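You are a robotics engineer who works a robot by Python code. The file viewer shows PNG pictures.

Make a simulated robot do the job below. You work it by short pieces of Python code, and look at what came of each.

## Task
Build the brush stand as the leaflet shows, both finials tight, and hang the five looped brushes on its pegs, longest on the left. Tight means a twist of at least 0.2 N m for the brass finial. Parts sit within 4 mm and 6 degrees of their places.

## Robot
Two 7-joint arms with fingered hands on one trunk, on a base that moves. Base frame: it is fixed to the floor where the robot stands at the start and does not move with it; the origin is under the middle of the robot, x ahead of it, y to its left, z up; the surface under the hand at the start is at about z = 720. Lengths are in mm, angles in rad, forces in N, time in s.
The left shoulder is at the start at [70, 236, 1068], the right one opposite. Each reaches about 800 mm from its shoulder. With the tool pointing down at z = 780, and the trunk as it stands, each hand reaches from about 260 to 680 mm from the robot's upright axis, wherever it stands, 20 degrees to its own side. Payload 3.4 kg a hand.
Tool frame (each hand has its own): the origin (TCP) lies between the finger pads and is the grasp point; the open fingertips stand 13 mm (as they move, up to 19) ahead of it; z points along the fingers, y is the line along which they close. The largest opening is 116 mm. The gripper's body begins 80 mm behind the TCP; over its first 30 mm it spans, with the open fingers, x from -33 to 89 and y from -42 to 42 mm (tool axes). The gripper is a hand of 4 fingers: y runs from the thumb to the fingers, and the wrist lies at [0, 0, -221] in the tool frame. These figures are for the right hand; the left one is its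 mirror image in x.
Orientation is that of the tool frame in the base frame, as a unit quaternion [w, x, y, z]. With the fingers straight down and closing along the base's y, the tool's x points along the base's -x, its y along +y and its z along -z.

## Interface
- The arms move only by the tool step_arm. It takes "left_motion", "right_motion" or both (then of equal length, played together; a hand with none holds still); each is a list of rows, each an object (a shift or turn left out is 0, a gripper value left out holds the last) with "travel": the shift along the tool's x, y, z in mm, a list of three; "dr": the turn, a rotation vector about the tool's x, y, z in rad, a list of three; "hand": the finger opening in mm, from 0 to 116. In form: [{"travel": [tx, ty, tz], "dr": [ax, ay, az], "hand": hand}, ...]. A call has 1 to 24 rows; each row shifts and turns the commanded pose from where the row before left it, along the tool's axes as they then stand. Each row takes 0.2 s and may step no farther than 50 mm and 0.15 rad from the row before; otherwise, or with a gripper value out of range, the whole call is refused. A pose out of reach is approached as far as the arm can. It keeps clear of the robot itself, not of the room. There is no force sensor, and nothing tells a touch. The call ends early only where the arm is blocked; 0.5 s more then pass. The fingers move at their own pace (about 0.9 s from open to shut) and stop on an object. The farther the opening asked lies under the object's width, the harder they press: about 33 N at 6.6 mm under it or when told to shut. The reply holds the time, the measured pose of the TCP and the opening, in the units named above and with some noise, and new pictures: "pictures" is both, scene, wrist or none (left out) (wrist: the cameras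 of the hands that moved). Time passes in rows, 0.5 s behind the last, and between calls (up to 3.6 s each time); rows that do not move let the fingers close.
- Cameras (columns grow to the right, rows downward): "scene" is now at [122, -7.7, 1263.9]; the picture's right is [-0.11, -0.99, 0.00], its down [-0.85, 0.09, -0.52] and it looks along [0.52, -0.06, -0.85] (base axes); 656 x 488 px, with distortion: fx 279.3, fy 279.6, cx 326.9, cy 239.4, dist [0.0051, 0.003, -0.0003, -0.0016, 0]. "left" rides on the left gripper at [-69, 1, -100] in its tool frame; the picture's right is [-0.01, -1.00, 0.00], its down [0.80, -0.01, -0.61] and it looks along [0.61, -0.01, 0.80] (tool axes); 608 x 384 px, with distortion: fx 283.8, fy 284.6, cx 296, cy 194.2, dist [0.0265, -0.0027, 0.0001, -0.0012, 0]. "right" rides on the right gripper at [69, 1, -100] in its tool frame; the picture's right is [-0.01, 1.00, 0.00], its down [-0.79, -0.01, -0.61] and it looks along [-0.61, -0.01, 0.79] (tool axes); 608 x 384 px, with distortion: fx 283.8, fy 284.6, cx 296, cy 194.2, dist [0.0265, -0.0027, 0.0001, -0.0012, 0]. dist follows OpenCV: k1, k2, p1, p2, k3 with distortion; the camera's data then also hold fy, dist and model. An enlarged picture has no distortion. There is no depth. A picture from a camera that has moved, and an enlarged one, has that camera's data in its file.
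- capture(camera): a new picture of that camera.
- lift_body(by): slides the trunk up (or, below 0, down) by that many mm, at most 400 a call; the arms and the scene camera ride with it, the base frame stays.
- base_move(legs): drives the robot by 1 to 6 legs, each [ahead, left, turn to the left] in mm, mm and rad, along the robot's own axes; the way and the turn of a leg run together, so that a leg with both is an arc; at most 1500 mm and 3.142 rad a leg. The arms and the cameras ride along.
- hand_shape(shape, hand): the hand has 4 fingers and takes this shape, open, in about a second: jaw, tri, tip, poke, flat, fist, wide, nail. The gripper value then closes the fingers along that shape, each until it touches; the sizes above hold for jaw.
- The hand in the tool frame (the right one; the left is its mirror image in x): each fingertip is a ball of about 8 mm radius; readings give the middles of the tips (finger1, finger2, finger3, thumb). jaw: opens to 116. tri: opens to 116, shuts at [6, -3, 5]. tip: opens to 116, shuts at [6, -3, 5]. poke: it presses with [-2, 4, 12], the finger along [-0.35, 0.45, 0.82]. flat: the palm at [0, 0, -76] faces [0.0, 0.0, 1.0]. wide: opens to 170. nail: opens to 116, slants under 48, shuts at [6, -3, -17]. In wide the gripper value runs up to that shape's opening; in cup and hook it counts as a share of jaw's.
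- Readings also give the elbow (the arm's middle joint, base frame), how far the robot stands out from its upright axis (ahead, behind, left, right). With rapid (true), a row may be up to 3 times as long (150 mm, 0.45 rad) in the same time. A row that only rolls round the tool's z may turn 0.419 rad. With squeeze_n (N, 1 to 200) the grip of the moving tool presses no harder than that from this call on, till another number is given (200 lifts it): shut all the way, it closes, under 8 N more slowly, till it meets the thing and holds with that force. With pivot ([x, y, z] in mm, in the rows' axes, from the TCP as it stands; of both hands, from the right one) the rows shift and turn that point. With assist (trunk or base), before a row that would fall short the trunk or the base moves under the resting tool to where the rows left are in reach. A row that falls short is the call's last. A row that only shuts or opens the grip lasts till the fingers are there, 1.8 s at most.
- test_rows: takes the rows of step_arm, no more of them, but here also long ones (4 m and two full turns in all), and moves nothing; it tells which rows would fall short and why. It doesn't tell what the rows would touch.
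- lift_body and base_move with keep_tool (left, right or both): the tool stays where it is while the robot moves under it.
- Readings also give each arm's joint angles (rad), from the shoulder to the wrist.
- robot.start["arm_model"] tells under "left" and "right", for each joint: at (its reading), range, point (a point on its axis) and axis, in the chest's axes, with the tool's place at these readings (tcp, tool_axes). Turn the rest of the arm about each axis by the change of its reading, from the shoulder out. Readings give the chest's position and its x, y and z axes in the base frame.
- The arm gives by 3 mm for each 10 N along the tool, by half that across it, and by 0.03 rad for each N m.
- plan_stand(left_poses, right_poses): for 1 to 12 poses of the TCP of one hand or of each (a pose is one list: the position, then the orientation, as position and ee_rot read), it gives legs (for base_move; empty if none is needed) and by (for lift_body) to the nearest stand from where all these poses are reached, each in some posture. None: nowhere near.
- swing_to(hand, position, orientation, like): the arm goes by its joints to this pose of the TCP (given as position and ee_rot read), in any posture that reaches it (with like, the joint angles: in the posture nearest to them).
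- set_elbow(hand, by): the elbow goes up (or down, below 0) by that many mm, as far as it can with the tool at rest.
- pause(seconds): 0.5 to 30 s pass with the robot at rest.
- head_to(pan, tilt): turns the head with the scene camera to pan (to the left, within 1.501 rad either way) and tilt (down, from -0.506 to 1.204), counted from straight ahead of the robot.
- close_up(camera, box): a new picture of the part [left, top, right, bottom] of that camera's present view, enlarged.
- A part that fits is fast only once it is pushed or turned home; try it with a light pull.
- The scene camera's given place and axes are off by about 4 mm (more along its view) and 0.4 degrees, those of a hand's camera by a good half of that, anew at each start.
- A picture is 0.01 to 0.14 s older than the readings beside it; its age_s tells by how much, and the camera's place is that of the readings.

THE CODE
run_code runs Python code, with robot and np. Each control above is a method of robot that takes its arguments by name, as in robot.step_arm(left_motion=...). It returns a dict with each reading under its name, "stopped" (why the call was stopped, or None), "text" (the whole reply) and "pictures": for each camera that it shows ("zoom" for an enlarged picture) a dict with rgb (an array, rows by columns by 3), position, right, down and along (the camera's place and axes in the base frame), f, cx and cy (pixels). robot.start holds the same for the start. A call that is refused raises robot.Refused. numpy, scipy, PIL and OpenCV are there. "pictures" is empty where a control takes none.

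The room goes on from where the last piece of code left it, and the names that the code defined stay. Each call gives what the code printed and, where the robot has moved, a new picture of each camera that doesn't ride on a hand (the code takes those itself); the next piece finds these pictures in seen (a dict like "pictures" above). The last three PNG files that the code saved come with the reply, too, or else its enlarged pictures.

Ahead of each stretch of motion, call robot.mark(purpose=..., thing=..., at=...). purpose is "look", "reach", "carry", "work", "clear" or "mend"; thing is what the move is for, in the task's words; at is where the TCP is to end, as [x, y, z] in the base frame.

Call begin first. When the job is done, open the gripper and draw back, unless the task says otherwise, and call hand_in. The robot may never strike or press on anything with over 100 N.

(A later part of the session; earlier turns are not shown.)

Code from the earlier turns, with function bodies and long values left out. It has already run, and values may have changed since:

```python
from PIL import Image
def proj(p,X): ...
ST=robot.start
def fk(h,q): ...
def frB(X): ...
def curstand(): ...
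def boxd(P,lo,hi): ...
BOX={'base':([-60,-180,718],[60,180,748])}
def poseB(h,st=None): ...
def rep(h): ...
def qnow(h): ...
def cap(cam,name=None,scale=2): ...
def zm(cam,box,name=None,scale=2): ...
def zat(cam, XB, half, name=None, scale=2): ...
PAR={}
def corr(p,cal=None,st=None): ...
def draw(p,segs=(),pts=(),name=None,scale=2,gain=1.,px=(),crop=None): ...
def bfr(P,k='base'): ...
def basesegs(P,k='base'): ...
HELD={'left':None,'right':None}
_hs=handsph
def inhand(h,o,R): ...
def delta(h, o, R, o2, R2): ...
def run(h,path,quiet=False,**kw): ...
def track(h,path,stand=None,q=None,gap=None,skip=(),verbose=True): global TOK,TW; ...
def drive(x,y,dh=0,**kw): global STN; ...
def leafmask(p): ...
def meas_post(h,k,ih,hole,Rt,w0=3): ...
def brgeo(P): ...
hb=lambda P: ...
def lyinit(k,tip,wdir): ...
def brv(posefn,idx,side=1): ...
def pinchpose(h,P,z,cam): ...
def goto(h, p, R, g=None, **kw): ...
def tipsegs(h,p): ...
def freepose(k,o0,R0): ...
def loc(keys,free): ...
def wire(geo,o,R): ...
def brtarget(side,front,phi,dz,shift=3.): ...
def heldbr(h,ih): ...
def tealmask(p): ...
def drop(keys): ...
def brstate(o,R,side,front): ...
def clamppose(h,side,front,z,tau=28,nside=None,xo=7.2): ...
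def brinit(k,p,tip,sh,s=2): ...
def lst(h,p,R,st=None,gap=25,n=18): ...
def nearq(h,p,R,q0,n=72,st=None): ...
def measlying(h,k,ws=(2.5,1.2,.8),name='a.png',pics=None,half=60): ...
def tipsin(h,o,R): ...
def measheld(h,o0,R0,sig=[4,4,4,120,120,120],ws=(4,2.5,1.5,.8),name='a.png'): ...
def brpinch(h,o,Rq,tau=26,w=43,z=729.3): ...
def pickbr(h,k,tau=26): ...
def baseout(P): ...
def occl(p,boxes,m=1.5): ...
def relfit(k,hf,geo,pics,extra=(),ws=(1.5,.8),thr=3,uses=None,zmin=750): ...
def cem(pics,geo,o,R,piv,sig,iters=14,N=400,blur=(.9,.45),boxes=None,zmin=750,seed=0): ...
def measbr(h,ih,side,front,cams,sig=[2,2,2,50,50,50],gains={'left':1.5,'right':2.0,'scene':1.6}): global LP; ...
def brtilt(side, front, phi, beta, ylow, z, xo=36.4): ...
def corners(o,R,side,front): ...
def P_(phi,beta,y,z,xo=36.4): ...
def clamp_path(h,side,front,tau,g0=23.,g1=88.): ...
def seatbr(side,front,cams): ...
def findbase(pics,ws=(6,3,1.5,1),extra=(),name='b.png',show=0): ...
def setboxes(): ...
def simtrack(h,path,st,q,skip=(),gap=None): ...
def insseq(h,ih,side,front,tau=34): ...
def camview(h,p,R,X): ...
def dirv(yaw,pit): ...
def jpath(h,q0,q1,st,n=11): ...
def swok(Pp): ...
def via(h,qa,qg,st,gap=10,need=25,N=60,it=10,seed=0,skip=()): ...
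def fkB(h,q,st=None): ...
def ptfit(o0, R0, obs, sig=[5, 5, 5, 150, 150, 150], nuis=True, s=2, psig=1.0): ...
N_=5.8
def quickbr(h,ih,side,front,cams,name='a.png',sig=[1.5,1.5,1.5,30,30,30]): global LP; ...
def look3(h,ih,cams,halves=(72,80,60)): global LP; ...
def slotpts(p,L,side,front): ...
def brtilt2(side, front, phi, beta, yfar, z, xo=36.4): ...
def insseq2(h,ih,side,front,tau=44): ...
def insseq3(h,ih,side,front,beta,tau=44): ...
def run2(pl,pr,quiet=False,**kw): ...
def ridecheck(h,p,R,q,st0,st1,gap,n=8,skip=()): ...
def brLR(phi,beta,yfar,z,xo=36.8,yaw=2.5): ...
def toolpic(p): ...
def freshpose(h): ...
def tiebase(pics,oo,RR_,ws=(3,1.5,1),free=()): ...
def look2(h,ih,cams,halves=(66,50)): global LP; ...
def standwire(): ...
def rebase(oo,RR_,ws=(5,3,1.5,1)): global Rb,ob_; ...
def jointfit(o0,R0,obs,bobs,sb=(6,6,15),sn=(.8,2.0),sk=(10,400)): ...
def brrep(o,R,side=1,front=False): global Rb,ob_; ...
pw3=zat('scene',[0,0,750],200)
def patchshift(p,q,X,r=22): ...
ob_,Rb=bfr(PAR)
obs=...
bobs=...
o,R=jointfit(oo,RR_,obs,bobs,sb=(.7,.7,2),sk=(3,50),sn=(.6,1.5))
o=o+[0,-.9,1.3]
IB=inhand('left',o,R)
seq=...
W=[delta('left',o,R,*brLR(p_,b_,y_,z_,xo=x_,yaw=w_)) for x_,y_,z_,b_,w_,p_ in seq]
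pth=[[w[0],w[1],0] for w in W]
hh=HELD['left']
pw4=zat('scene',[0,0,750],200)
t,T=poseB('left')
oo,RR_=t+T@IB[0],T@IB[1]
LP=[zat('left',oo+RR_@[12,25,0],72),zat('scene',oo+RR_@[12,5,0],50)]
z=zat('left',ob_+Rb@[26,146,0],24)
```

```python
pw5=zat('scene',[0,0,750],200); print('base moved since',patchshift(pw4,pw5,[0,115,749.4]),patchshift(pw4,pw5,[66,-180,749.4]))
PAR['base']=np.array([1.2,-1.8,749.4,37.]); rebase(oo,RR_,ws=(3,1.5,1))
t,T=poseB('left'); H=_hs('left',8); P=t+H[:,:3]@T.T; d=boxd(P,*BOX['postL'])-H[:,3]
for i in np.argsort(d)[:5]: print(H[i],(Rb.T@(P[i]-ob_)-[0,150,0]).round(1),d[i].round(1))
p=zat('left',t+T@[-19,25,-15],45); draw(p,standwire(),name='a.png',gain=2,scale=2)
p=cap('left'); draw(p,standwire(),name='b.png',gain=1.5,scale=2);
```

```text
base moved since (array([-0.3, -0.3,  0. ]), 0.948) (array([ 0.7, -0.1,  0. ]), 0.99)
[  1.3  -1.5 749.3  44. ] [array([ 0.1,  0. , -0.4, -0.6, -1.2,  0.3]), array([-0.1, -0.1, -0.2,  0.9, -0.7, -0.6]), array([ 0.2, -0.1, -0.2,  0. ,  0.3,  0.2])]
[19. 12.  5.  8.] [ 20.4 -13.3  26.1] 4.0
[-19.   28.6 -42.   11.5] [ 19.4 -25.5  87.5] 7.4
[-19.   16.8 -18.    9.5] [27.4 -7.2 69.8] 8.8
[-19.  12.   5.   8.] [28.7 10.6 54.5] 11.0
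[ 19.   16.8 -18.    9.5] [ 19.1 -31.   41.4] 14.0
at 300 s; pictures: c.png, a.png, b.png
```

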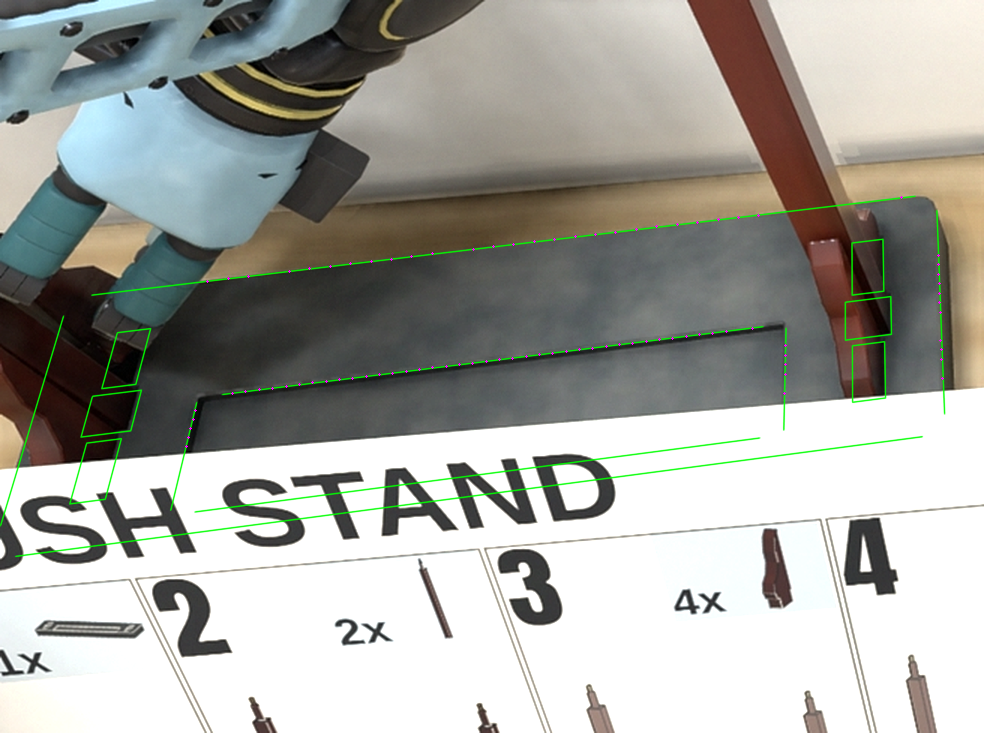

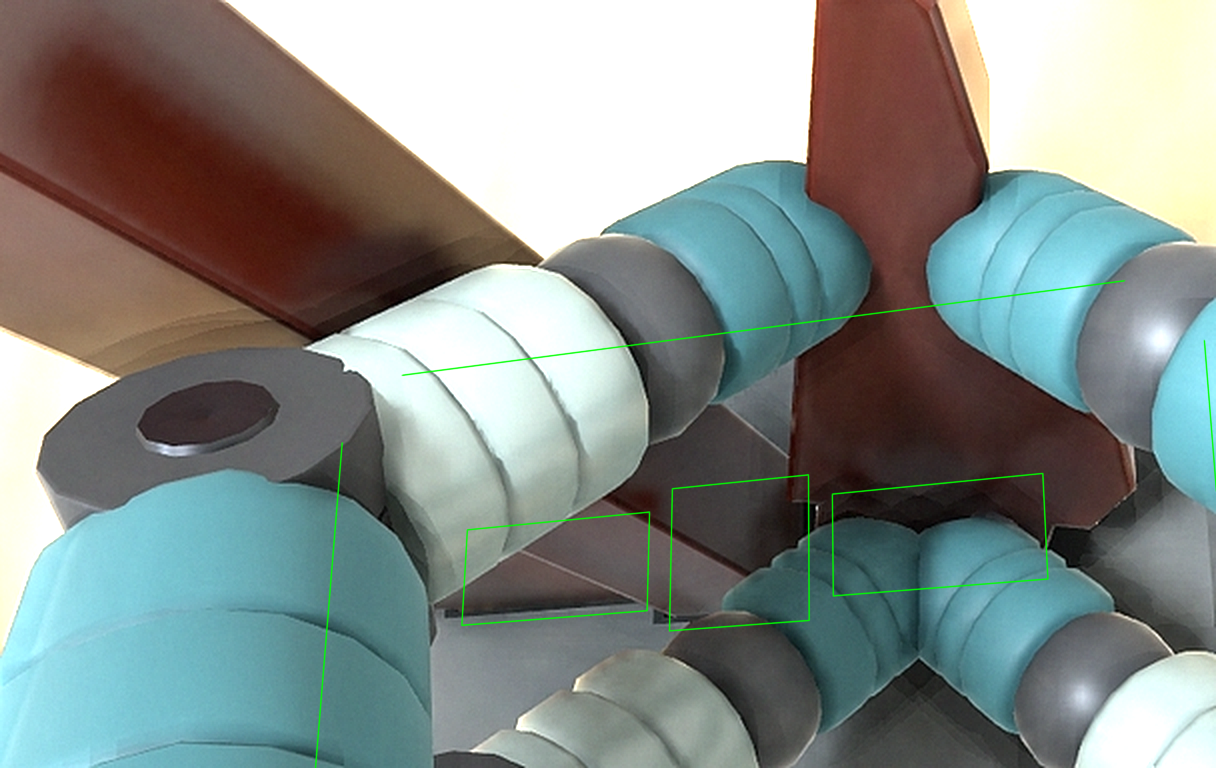

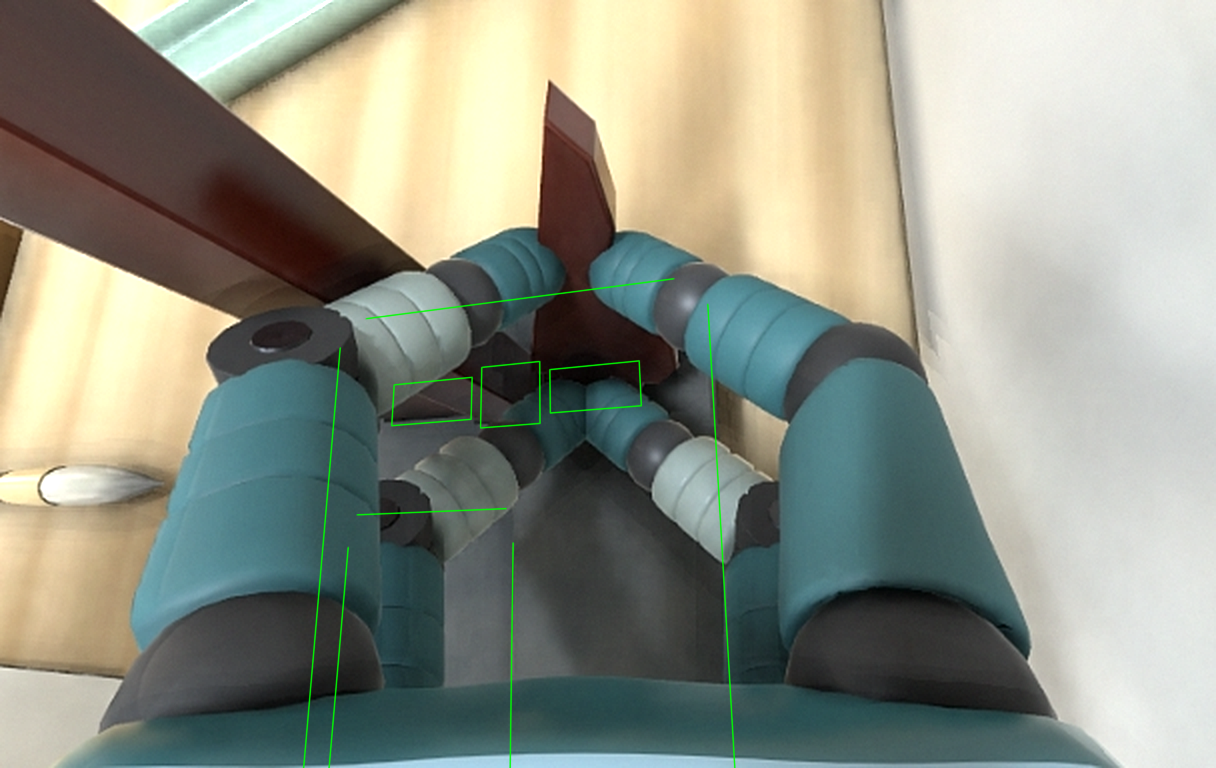

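```python
st=curstand(); _,_,J,A=fk('left',qnow('left')); print('wrist',(st[0]+st[1]@J[5]).round(),'axis',(st[1]@A[5]).round(2))
t,T=poseB('left'); o,R=t+T@IB[0],T@IB[1]; brstate(o,R,1,False); corners(o,R,1,False); n=Rb.T@R[:,2]; print('yaw',np.degrees(np.arctan2(n[0],-n[1])))
seq=[(39,3.2,0,16.5,.6,20.3),(38.8,3.3,1.4,14.5,.5,20.6),(38,3.6,1.8,12.5,.4,21),(36.8,3.8,1.6,11.5,.3,21),(36.4,4,0.4,11.5,.3,21)]
W=[delta('left',o,R,*brLR(p_,b_,y_,z_,xo=x_,yaw=w_)) for x_,y_,z_,b_,w_,p_ in seq]
pth=[[w[0],w[1],0] for w in W]; hh=HELD['left']; HELD['left']=None; track('left',pth,skip=('table','brLF','brLFt')); HELD['left']=hh; print([(p+R_@[0,0,-221]).round().tolist() for p,R_,_ in (pth[0],pth[-1])]); assert TOK and TW>=-2
pw5=zat('scene',[0,0,750],200)
run('left',pth); print(ST['left_fingertips'])
pw6=zat('scene',[0,0,750],200); print('base moved',patchshift(pw5,pw6,[-2,115,749.4]),patchshift(pw5,pw6,[68,-177,749.4]))
t,T=poseB('left'); oo,RR_=t+T@IB[0],T@IB[1]; corners(oo,RR_,1,False)
LP=[zat('left',oo+RR_@[12,25,0],72),zat('scene',oo+RR_@[12,5,0],50)]
draw(LP[0],name='a.png',gain=2.4,scale=2); draw(LP[1],name='b.png',gain=3.0,scale=2); 
z=zat('left',ob_+Rb@[26,146,0],24); draw(z,name='c.png',gain=2.0,scale=2);
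```

```text
wrist [ 68. -26. 927.] axis [-0.7 -0.6 -0.5]
 outer corner [39.7 -4.   1. ] inner corner [15.4 -1.   9.6] tip [40.9 22.9 83.2] lean 21.5 sideways 16.8 yaw -6.6
  corner on hand side / far side (out, toward hand, up): [[39.5, 9.8, 2.7], [39.6, -1.6, -1.1]]
yaw -0.34655394824969926
  track 5 rows; ik fails [] end q [1.5, 0.46, -2.25, 1.04, 1.19, -1.7, -2.56] {'wall': (1, 'fore', 2), 'leaf': (20, 'fore', 4), 'base': (11, 'hand', 4), 'postL': (4, 'hand', 4)}
[[67.0, -29.0, 919.0], [68.0, -43.0, 903.0]]
left t 305.7 at [ 28.8 142.4 790. ] err [0.4 0.4 2. ] rot err mrad [ 0.9  3.4 -2.3] gap 4.0 q [1.51, 0.48, -2.24, 1.06, 1.18, -1.71, -2.56] elb [-167.   56. 1073.] chest z 1110.4
[[-18.0, 13.0, 4.6], [18.8, 5.7, 3.3], [18.7, -5.1, 4.0], [-18.0, -9.3, 3.6]]
base moved (array([-0.6, -1.1,  0. ]), 0.937) (array([ 0.8, -0.6,  0. ]), 0.998)
  corner on hand side / far side (out, toward hand, up): [[36.2, 7.4, 2.9], [36.4, -4.4, 0.5]]
at 306 s; pictures: scene, a.png, b.png, c.png
```

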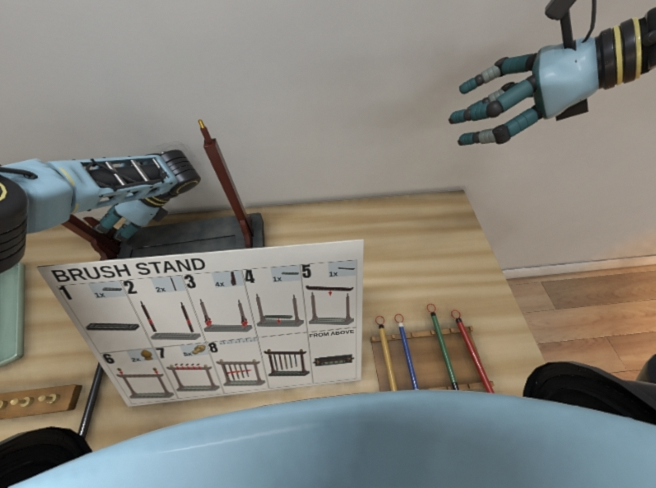

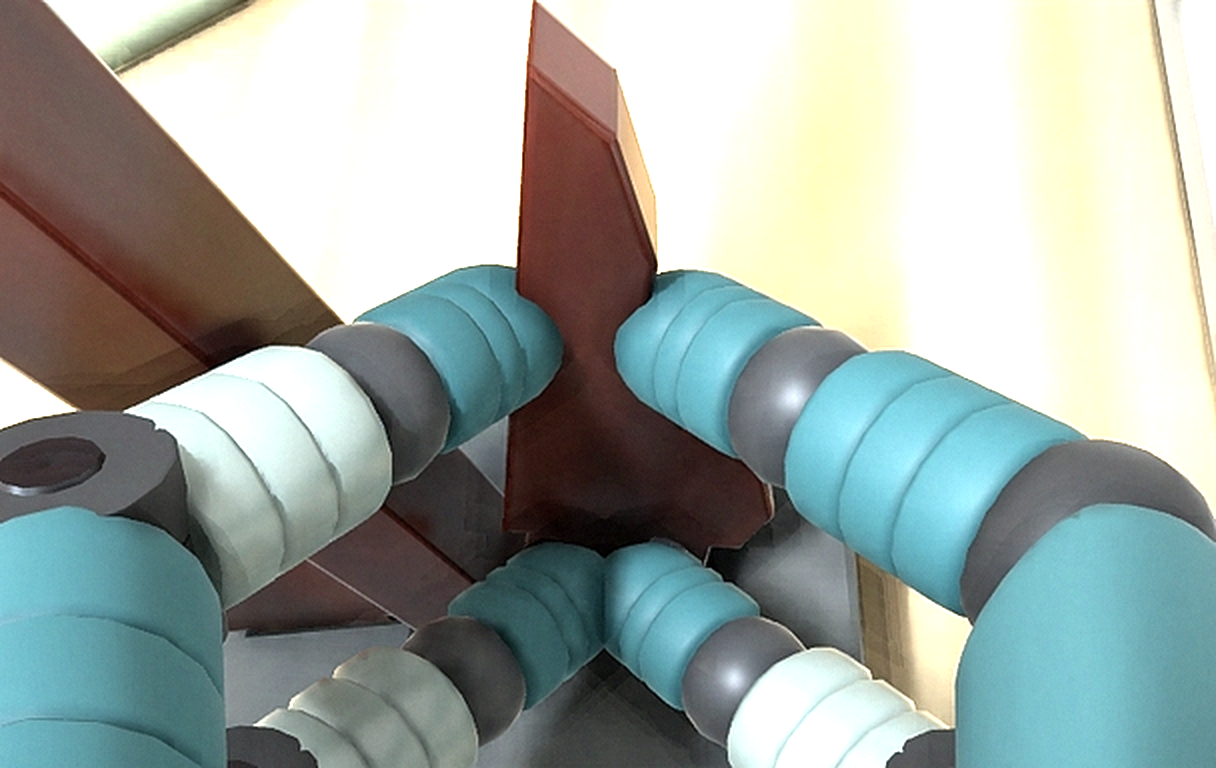

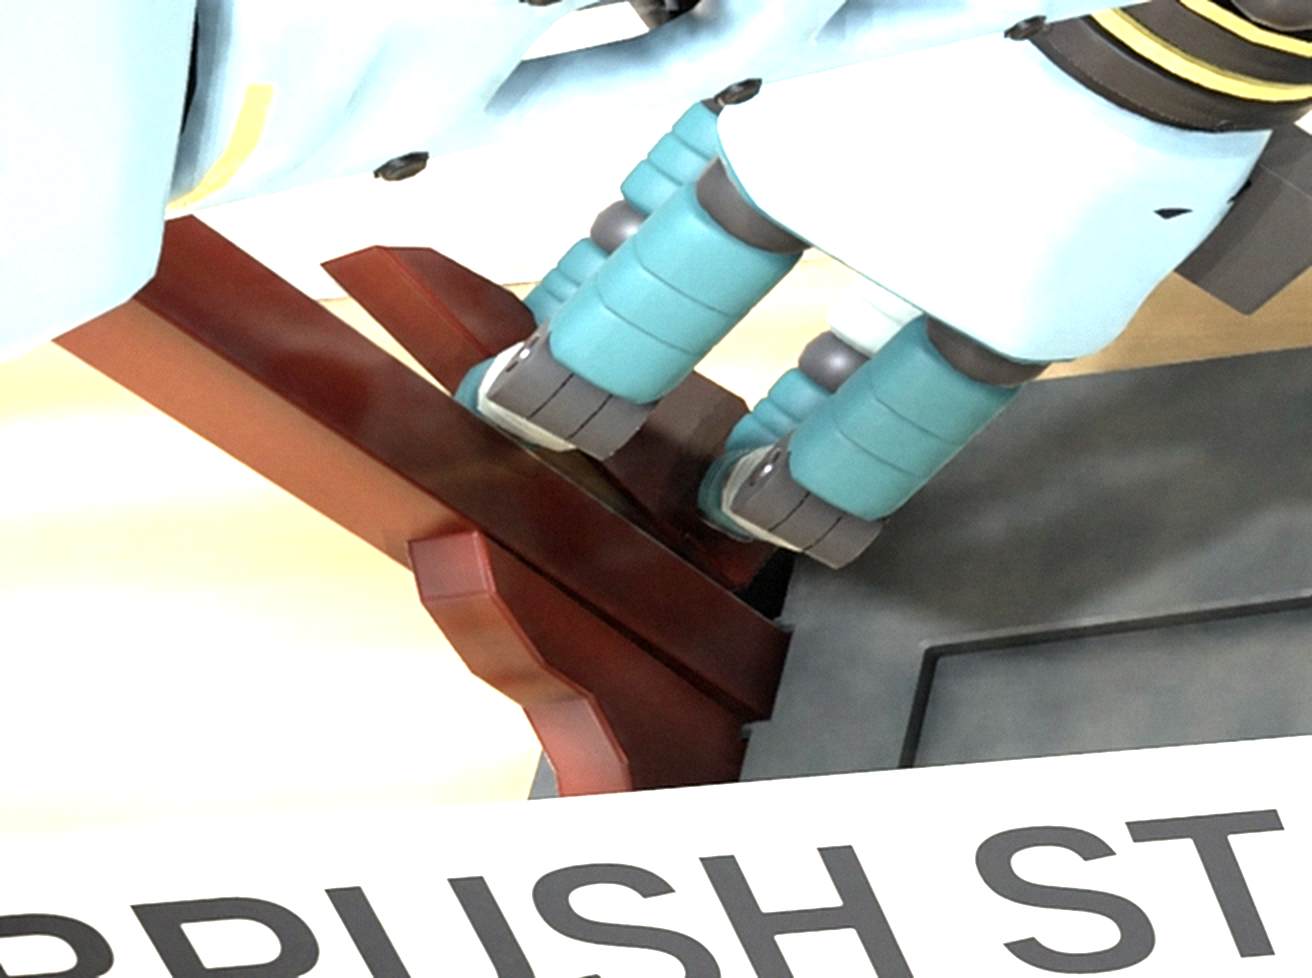

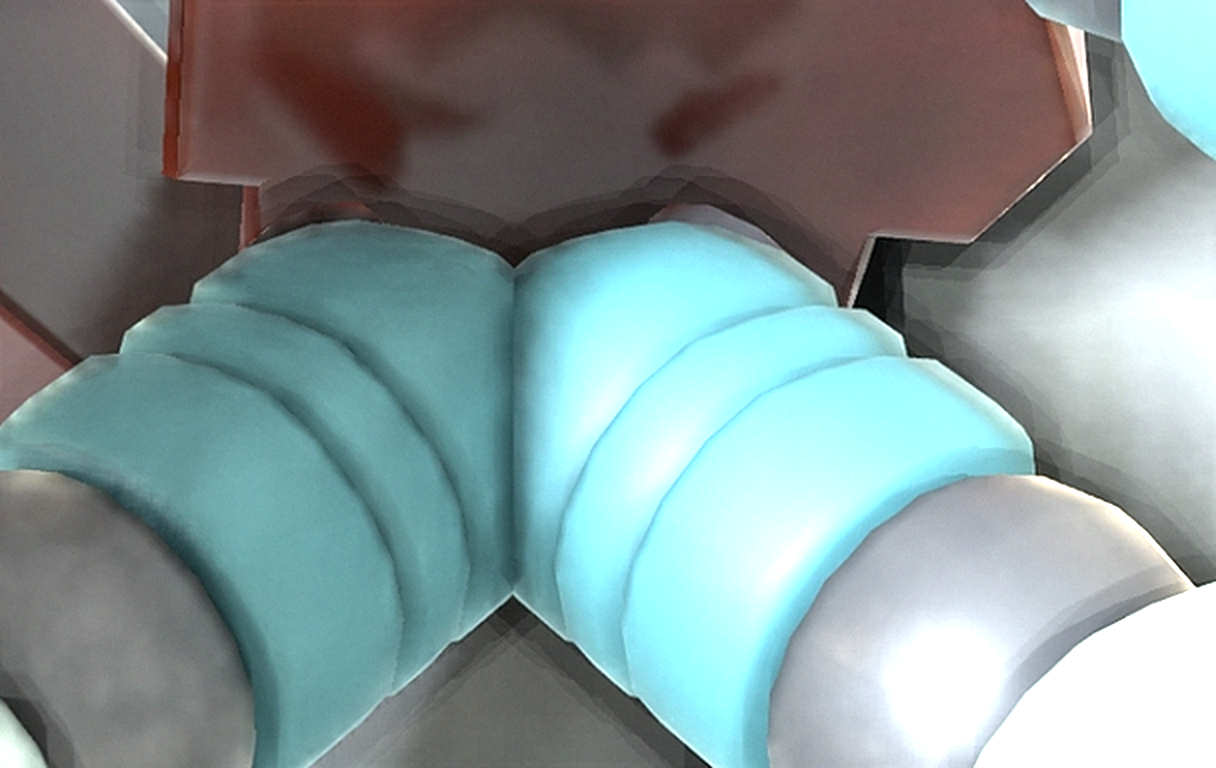

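```python
import inspect
PAR['base']=np.array([1.4,-2.4,749.3,49.]); 
t,T=poseB('left'); oo=t+T@IB[0]; RR_=T@IB[1]
rebase(oo,RR_)
LP=[zat('left',oo+RR_@[12,22,0],66), zat('scene',oo+RR_@[12,5,0],50), zat('right',oo+RR_@[12,10,0],60)]
for p,n in zip(LP,'abc'): draw(p,name=n+'.png',gain=2.0,scale=2)
rep('left'); brstate(oo,RR_,1,False); corners(oo,RR_,1,False)
```

```text
[  2.6  -3.1 749.2  54.3] [array([ 0.1, -0. , -0.2, -0.2, -0.3,  0.7]), array([ 0. , -0.2,  0.1, -0.2,  0.7, -0.5]), array([-0.2, -0.1, -0.4,  0. , -0.1,  0.6])]
left t 305.7 at [ 28.8 142.4 790. ] err [0.4 0.4 2. ] rot err mrad [ 0.9  3.4 -2.3] gap 4.0 q [1.51, 0.48, -2.24, 1.06, 1.18, -1.71, -2.56] elb [-167.   56. 1073.] chest z 1110.4
 outer corner [36.7 -0.1  2. ] inner corner [12.5  2.2 11. ] tip [38.8 17.2 86.8] lean 21.5 sideways 10.3 yaw -5.2
  corner on hand side / far side (out, toward hand, up): [[36.5, 6.0, 3.0], [36.8, -5.7, 0.6]]
at 311 s; pictures: a.png, b.png, c.png
```

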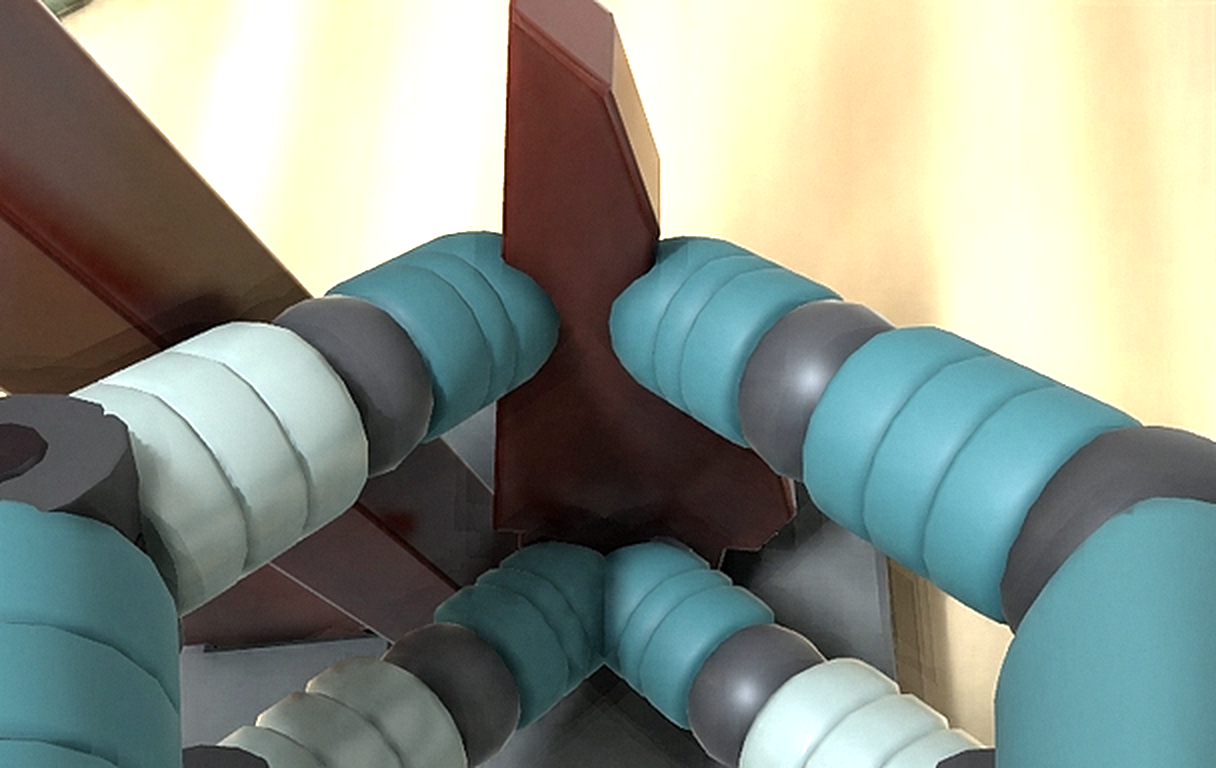

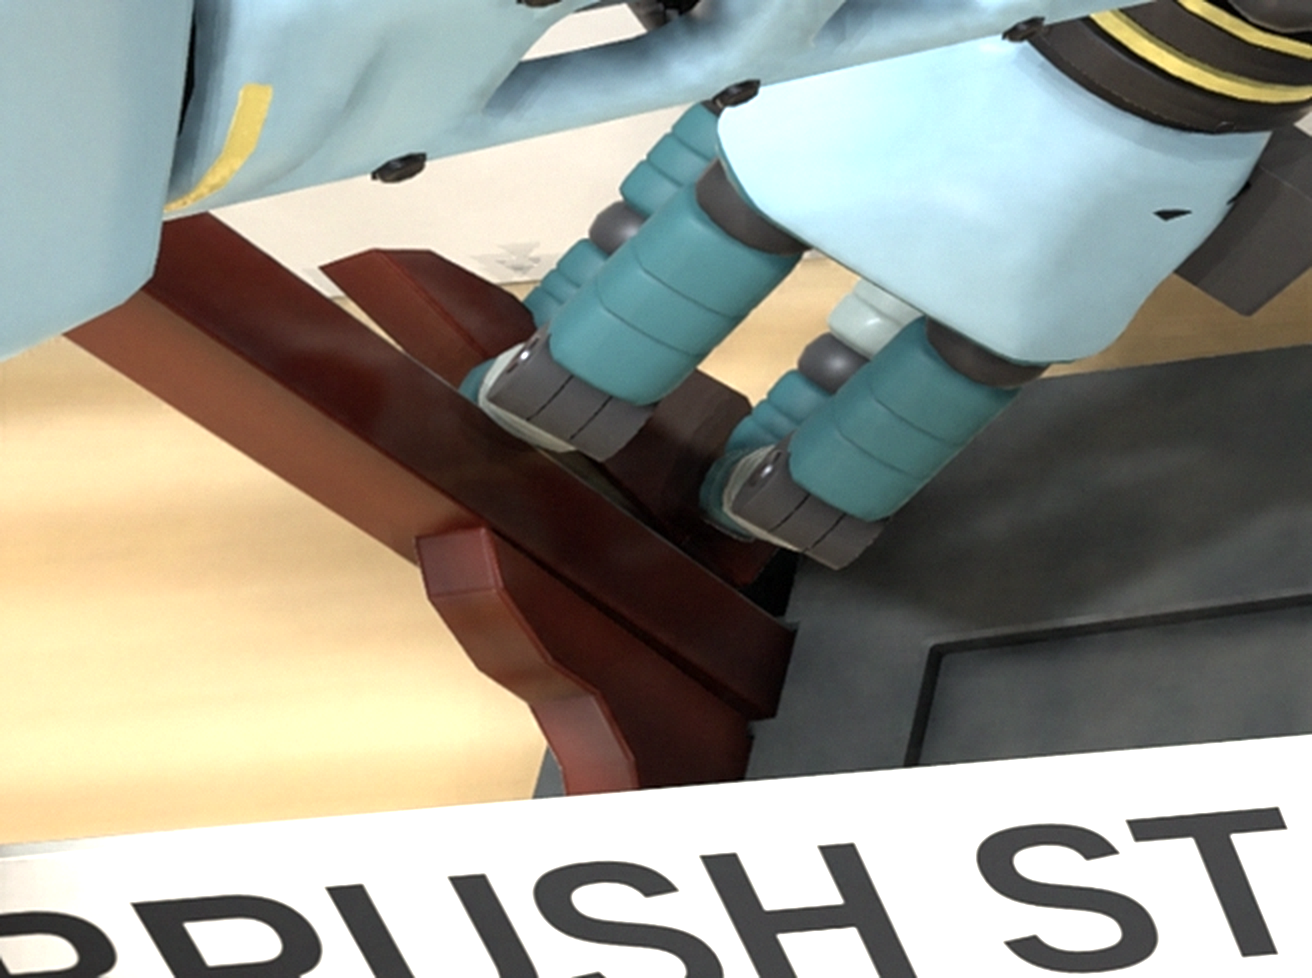

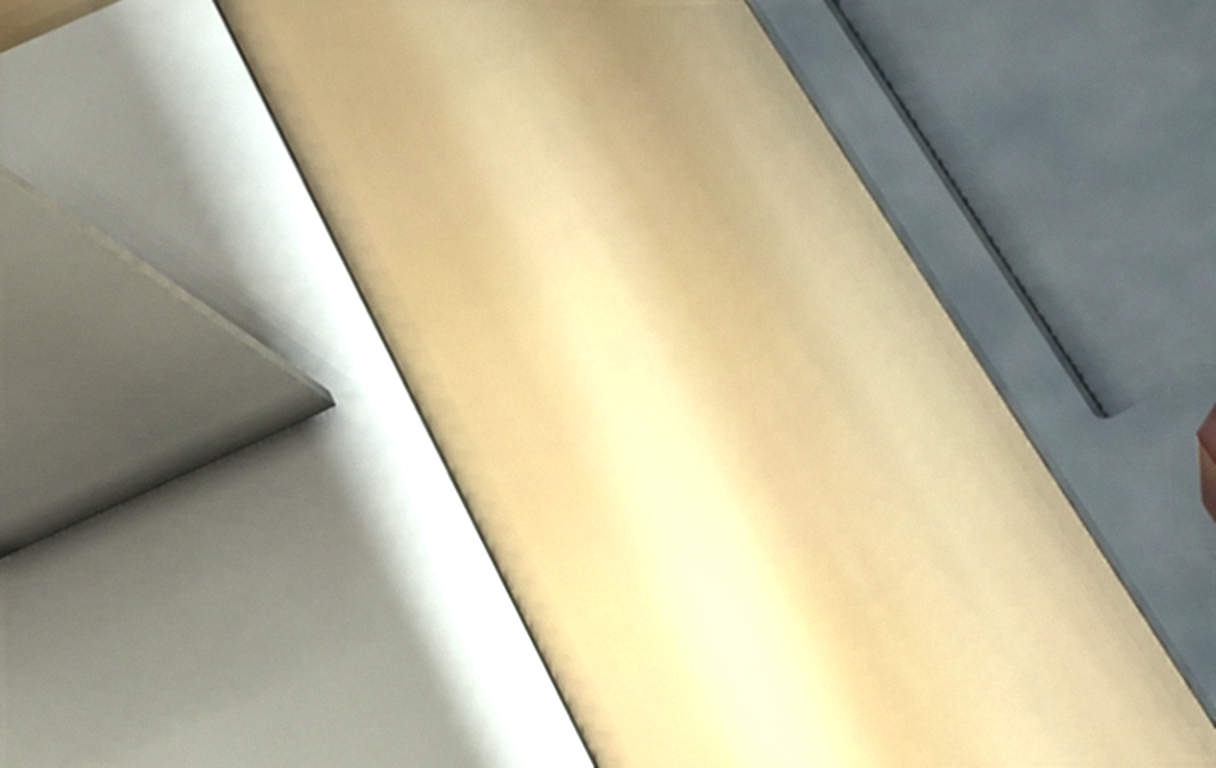

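```python
old=LP
LP=[zat('left',oo+RR_@[12,26,0],74), zat('scene',oo+RR_@[12,5,0],50)]
for p,n in zip(LP,'ab'): draw(p,name=n+'.png',gain=2.0,scale=2)
ob_,Rb=bfr(PAR)
for X in ([1.7,116.6,0],[-9,141,0],[-9,141,60]):
    print(X,patchshift(old[1],LP[1],ob_+Rb@np.array(X,float)))
Image.fromarray(np.hstack([draw(p,wire(brgeo(PAR),oo,RR_)+[tuple(s) for s in basesegs(PAR)]+[tuple(s) for s in baseout(PAR)],gain=1.9,scale=1.5,crop=[210,0,760,576] if p['cam']!='scene' else [210,80,760,656]) for p in LP])).save('c.png')
```

```text
[1.7, 116.6, 0] (array([ 0.5, -0.7,  0. ]), 0.969)
[-9, 141, 0] (array([ 0.6, -0.6,  0. ]), 0.99)
[-9, 141, 60] (array([ 0.4, -1.5,  0. ]), 0.972)
at 315 s; pictures: a.png, b.png, c.png
```

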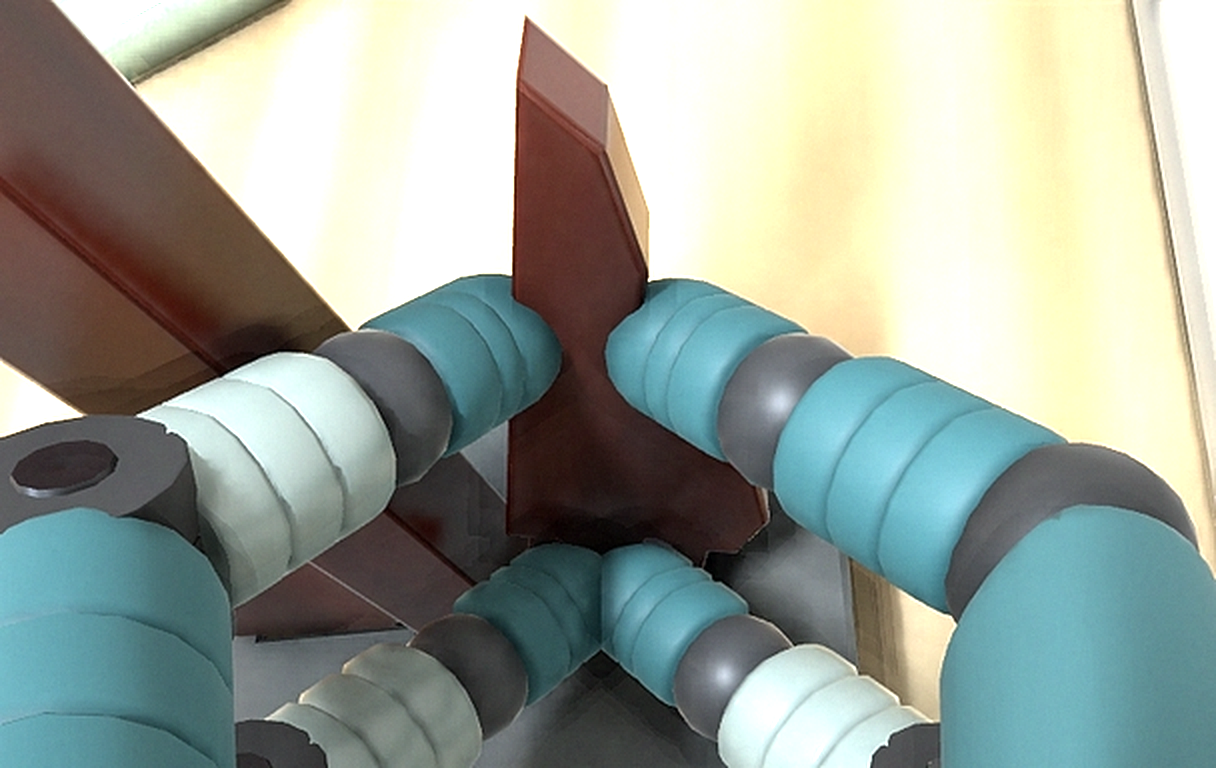

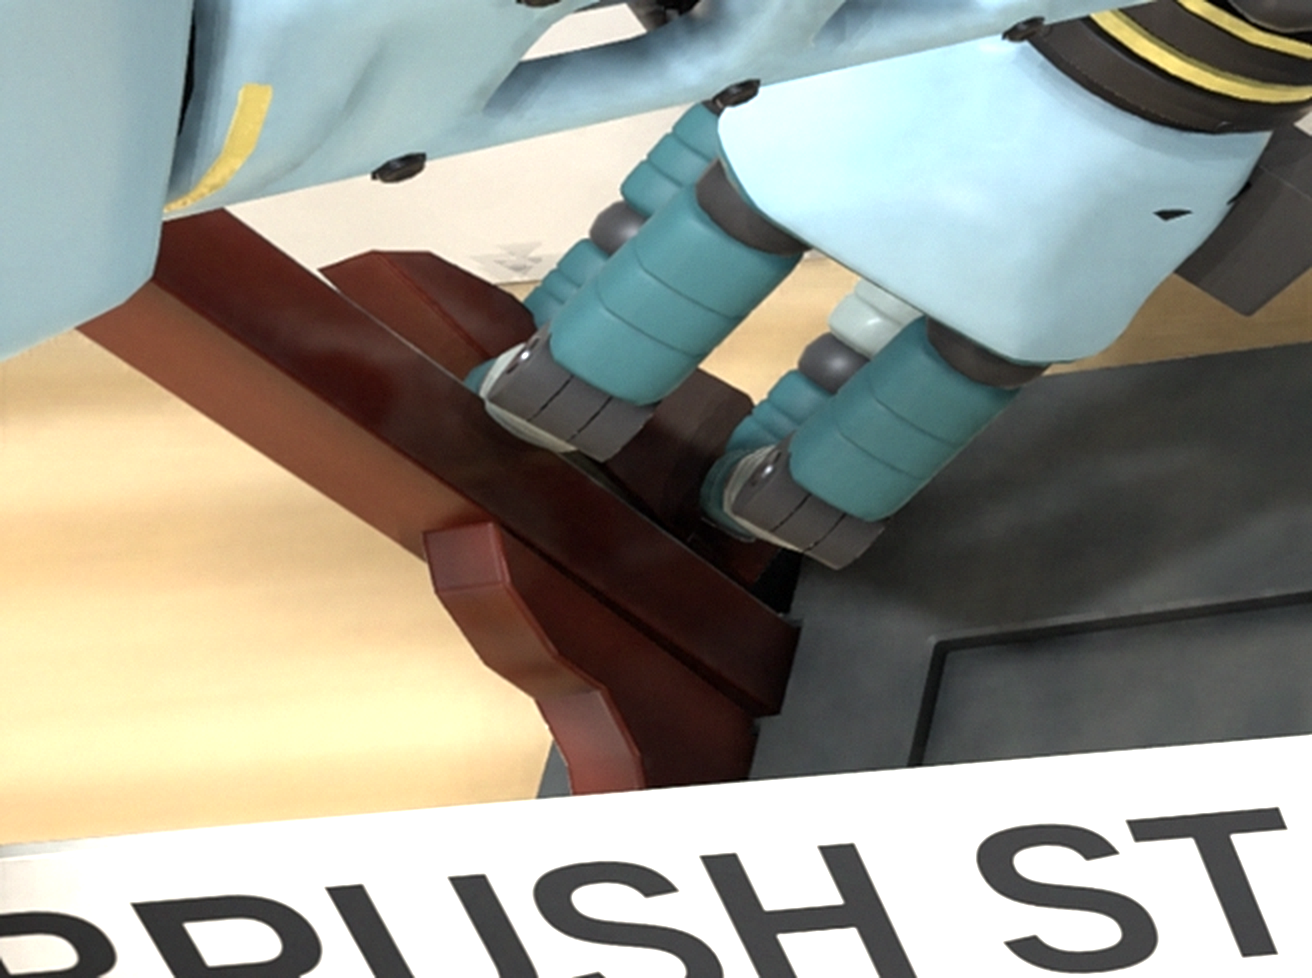

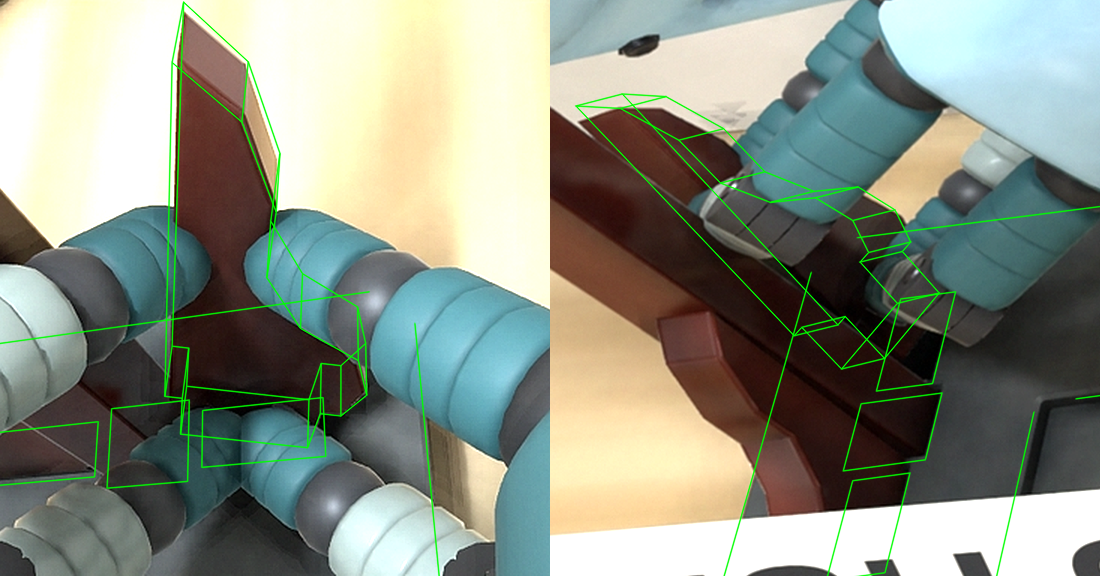

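```python
z1=zat('left',oo+RR_@[24,-8,6],26); z2=zat('scene',oo+RR_@[10,-10,6],30)
draw(z1,name='a.png',gain=3.0,scale=2); draw(z2,name='b.png',gain=3.5,scale=2)
obsL=[((0,67.8,5.8),(519,86)),((0,67.8,-5.8),(526,16)),((8.3,61.4,5.8),(604,152)),((8.3,61.4,-5.8),(607,86)),((14.2,48.3,5.8),(646,281)),((0,0,5.8),(506,532)),((3.2,0,5.8),(530,536)),((29.2,0,5.8),(708,551)),((33.2,0,5.8),(738,553)),((36.2,7.9,5.8),(767,522))]
obsS=[((0,67.8,-5.8),(318,271)),((0,67.8,5.8),(378,251)),((8.3,61.4,5.8),(432,252)),((3.3,-13.4,5.8),(747,592))]
bS=[((1.7,116.6,0),(936,637)),((9.4,140.6,0),(802,622)),((-9.4,140.6,0),(780,714)),((12.6,143.4,0),(790,613))]
o1,R1=jointfit(oo,RR_,[(LP[0],obsL),(LP[1],obsS)],[[],bS],sb=(2,2,5))
ob_,Rb=bfr(PAR); brstate(o1,R1,1,False); corners(o1,R1,1,False)
Image.fromarray(np.hstack([draw(p,wire(brgeo(PAR),o1,R1)+[tuple(s) for s in basesegs(PAR)]+[tuple(s) for s in baseout(PAR)],gain=1.9,scale=1.5,crop=[110,0,760,576] if p['cam']!='scene' else [210,80,760,656]) for p in LP])).save('c.png')
```

```text
left [[-3, -2], [0, -1], [0, 7], [1, 3], [3, -4], [0, 2], [-1, 0], [0, -1], [-2, -1], [2, 0]]
   scene [[-1, 0], [-2, 0], [3, 1], [0, -1], [-4, 4], [1, 1], [1, -2], [1, -2]]
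 base [  2.8  -3.  749.2  56.1] [array([ 0.1,  0.3, -0. , -0.1, -0. ,  0.1]), array([-0.2,  0.1, -0.1, -0.4, -1. , -0.3])]
 outer corner [36.5  0.1 -2.2] inner corner [12.2  1.7  6.7] tip [37.7 20.9 81.8] lean 21.1 sideways 13.5 yaw -3.5
  corner on hand side / far side (out, toward hand, up): [[36.5, 5.7, -1.0], [36.3, -5.9, -3.9]]
at 318 s; pictures: a.png, b.png, c.png
```

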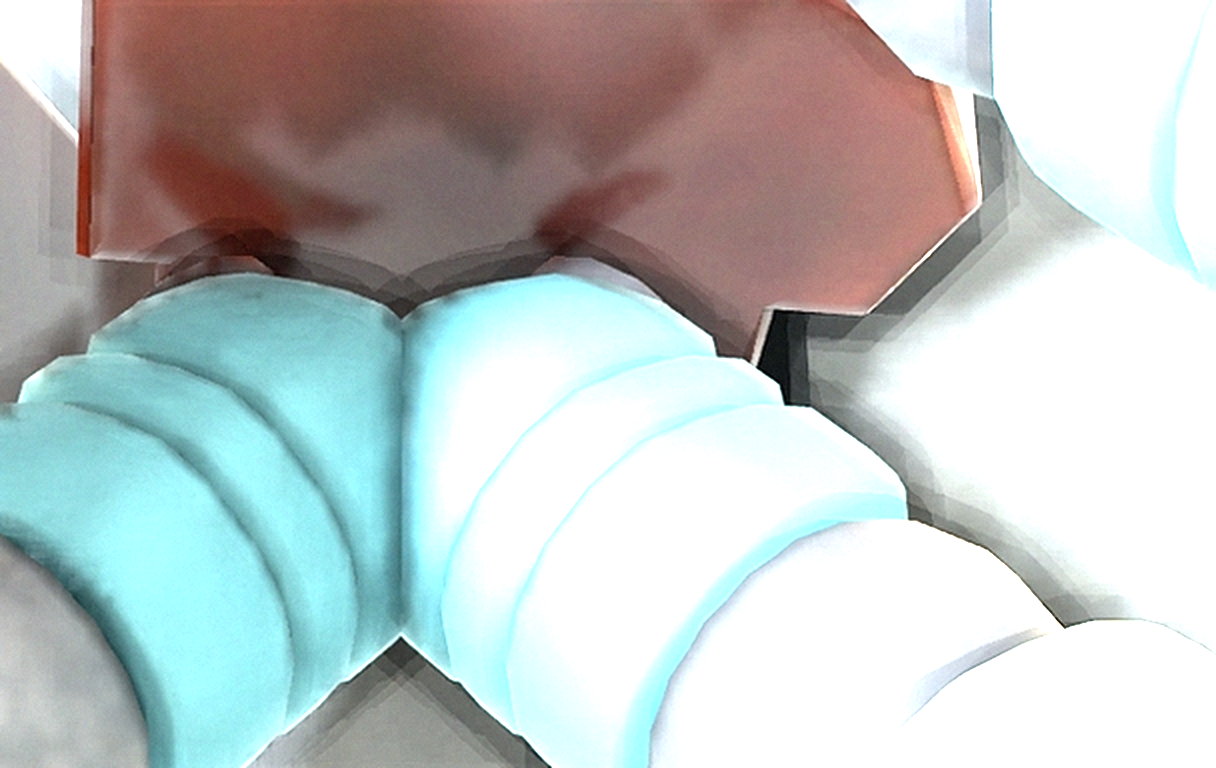

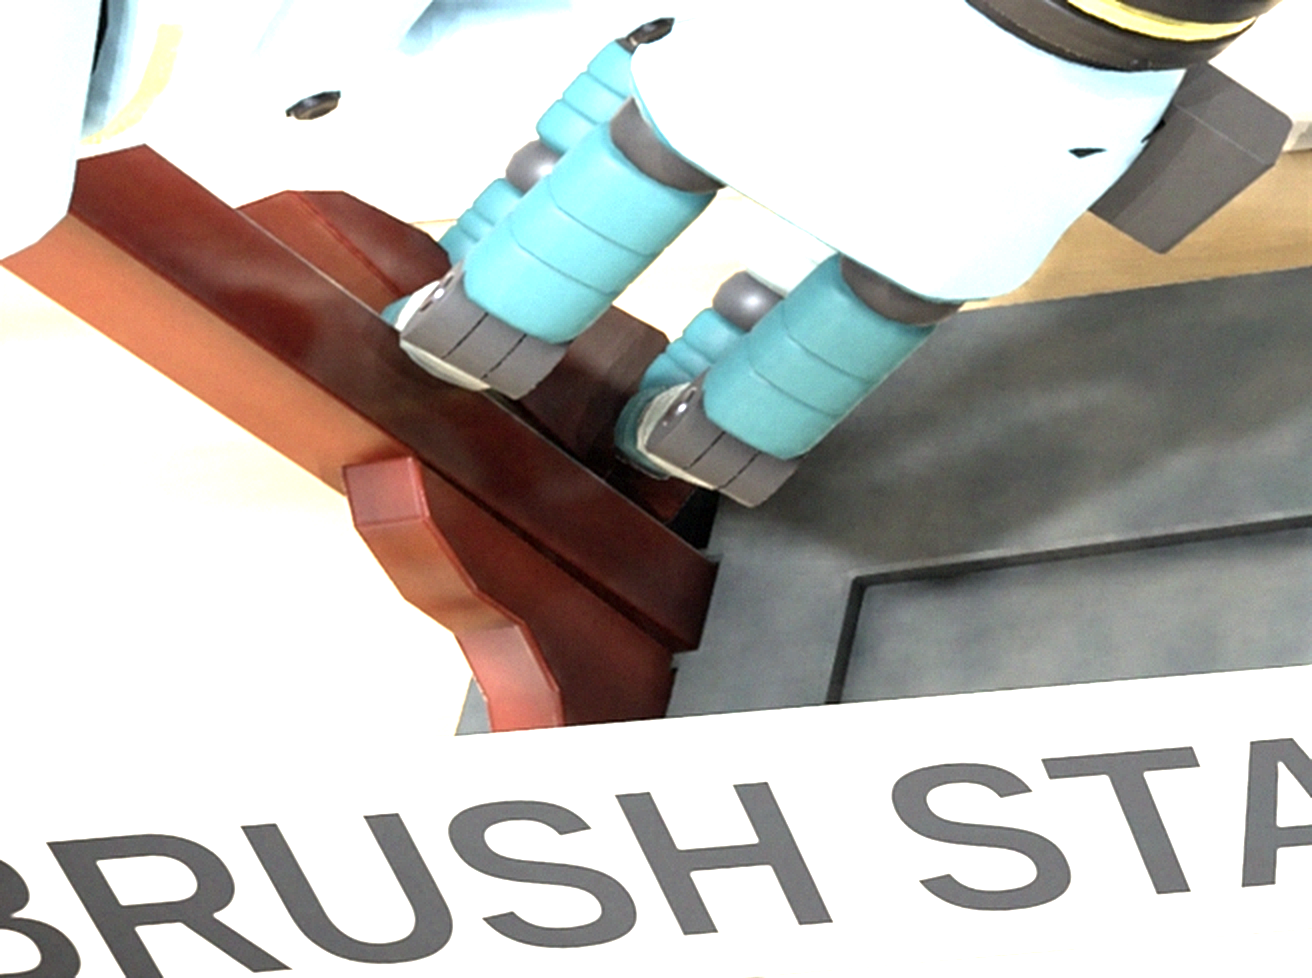

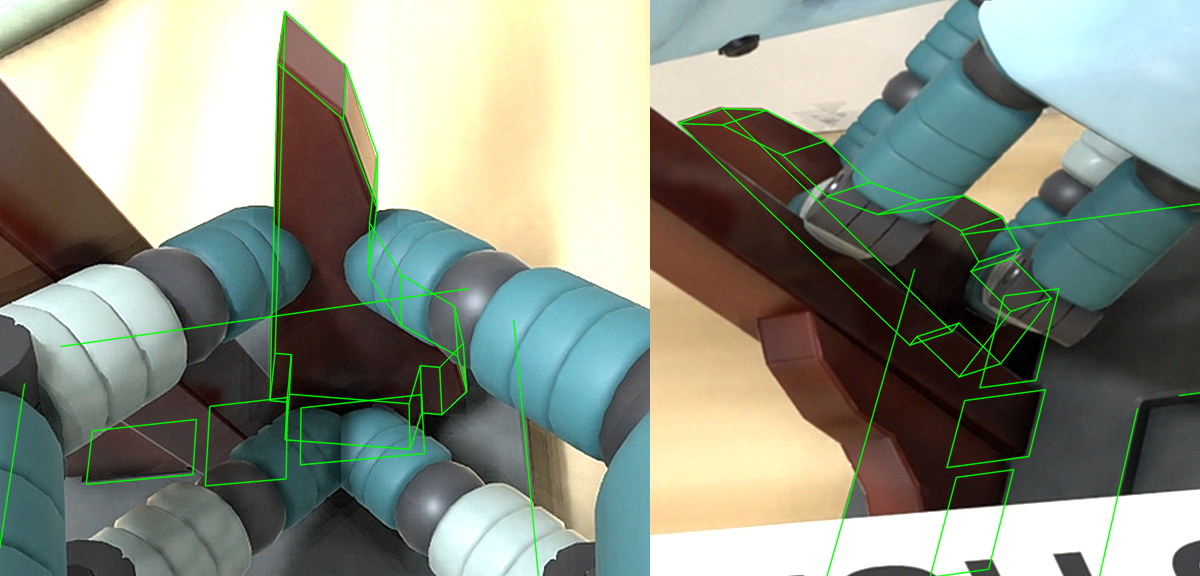

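```python
def snapset():
    return dict(l=zm('scene',BXL), r=zm('scene',BXR), rc=zm('right',BXC))
p=cap('scene'); q=corr(p)
def boxat(p,X,a):
    u,v=proj(corr(p),frB(np.array(X,float)))[0]; H,W=p['rgb'].shape[:2]; b=a*H/W; u=np.clip(u,a,W-a); v=np.clip(v,b,H-b); return [u-a,v-b,u+a,v+b]
BXL=boxat(p,[0,140,780],60); BXR=boxat(p,[0,-150,900],120); BXC=boxat(cap('right'),[0,-150,760],80)
S0=snapset(); print(ST['time'])
for k,n in zip(S0,'abc'): draw(S0[k],name=n+'.png',gain=1.6,scale=1.5)
```

```text
305.7
at 322 s; pictures: a.png, b.png, c.png
```

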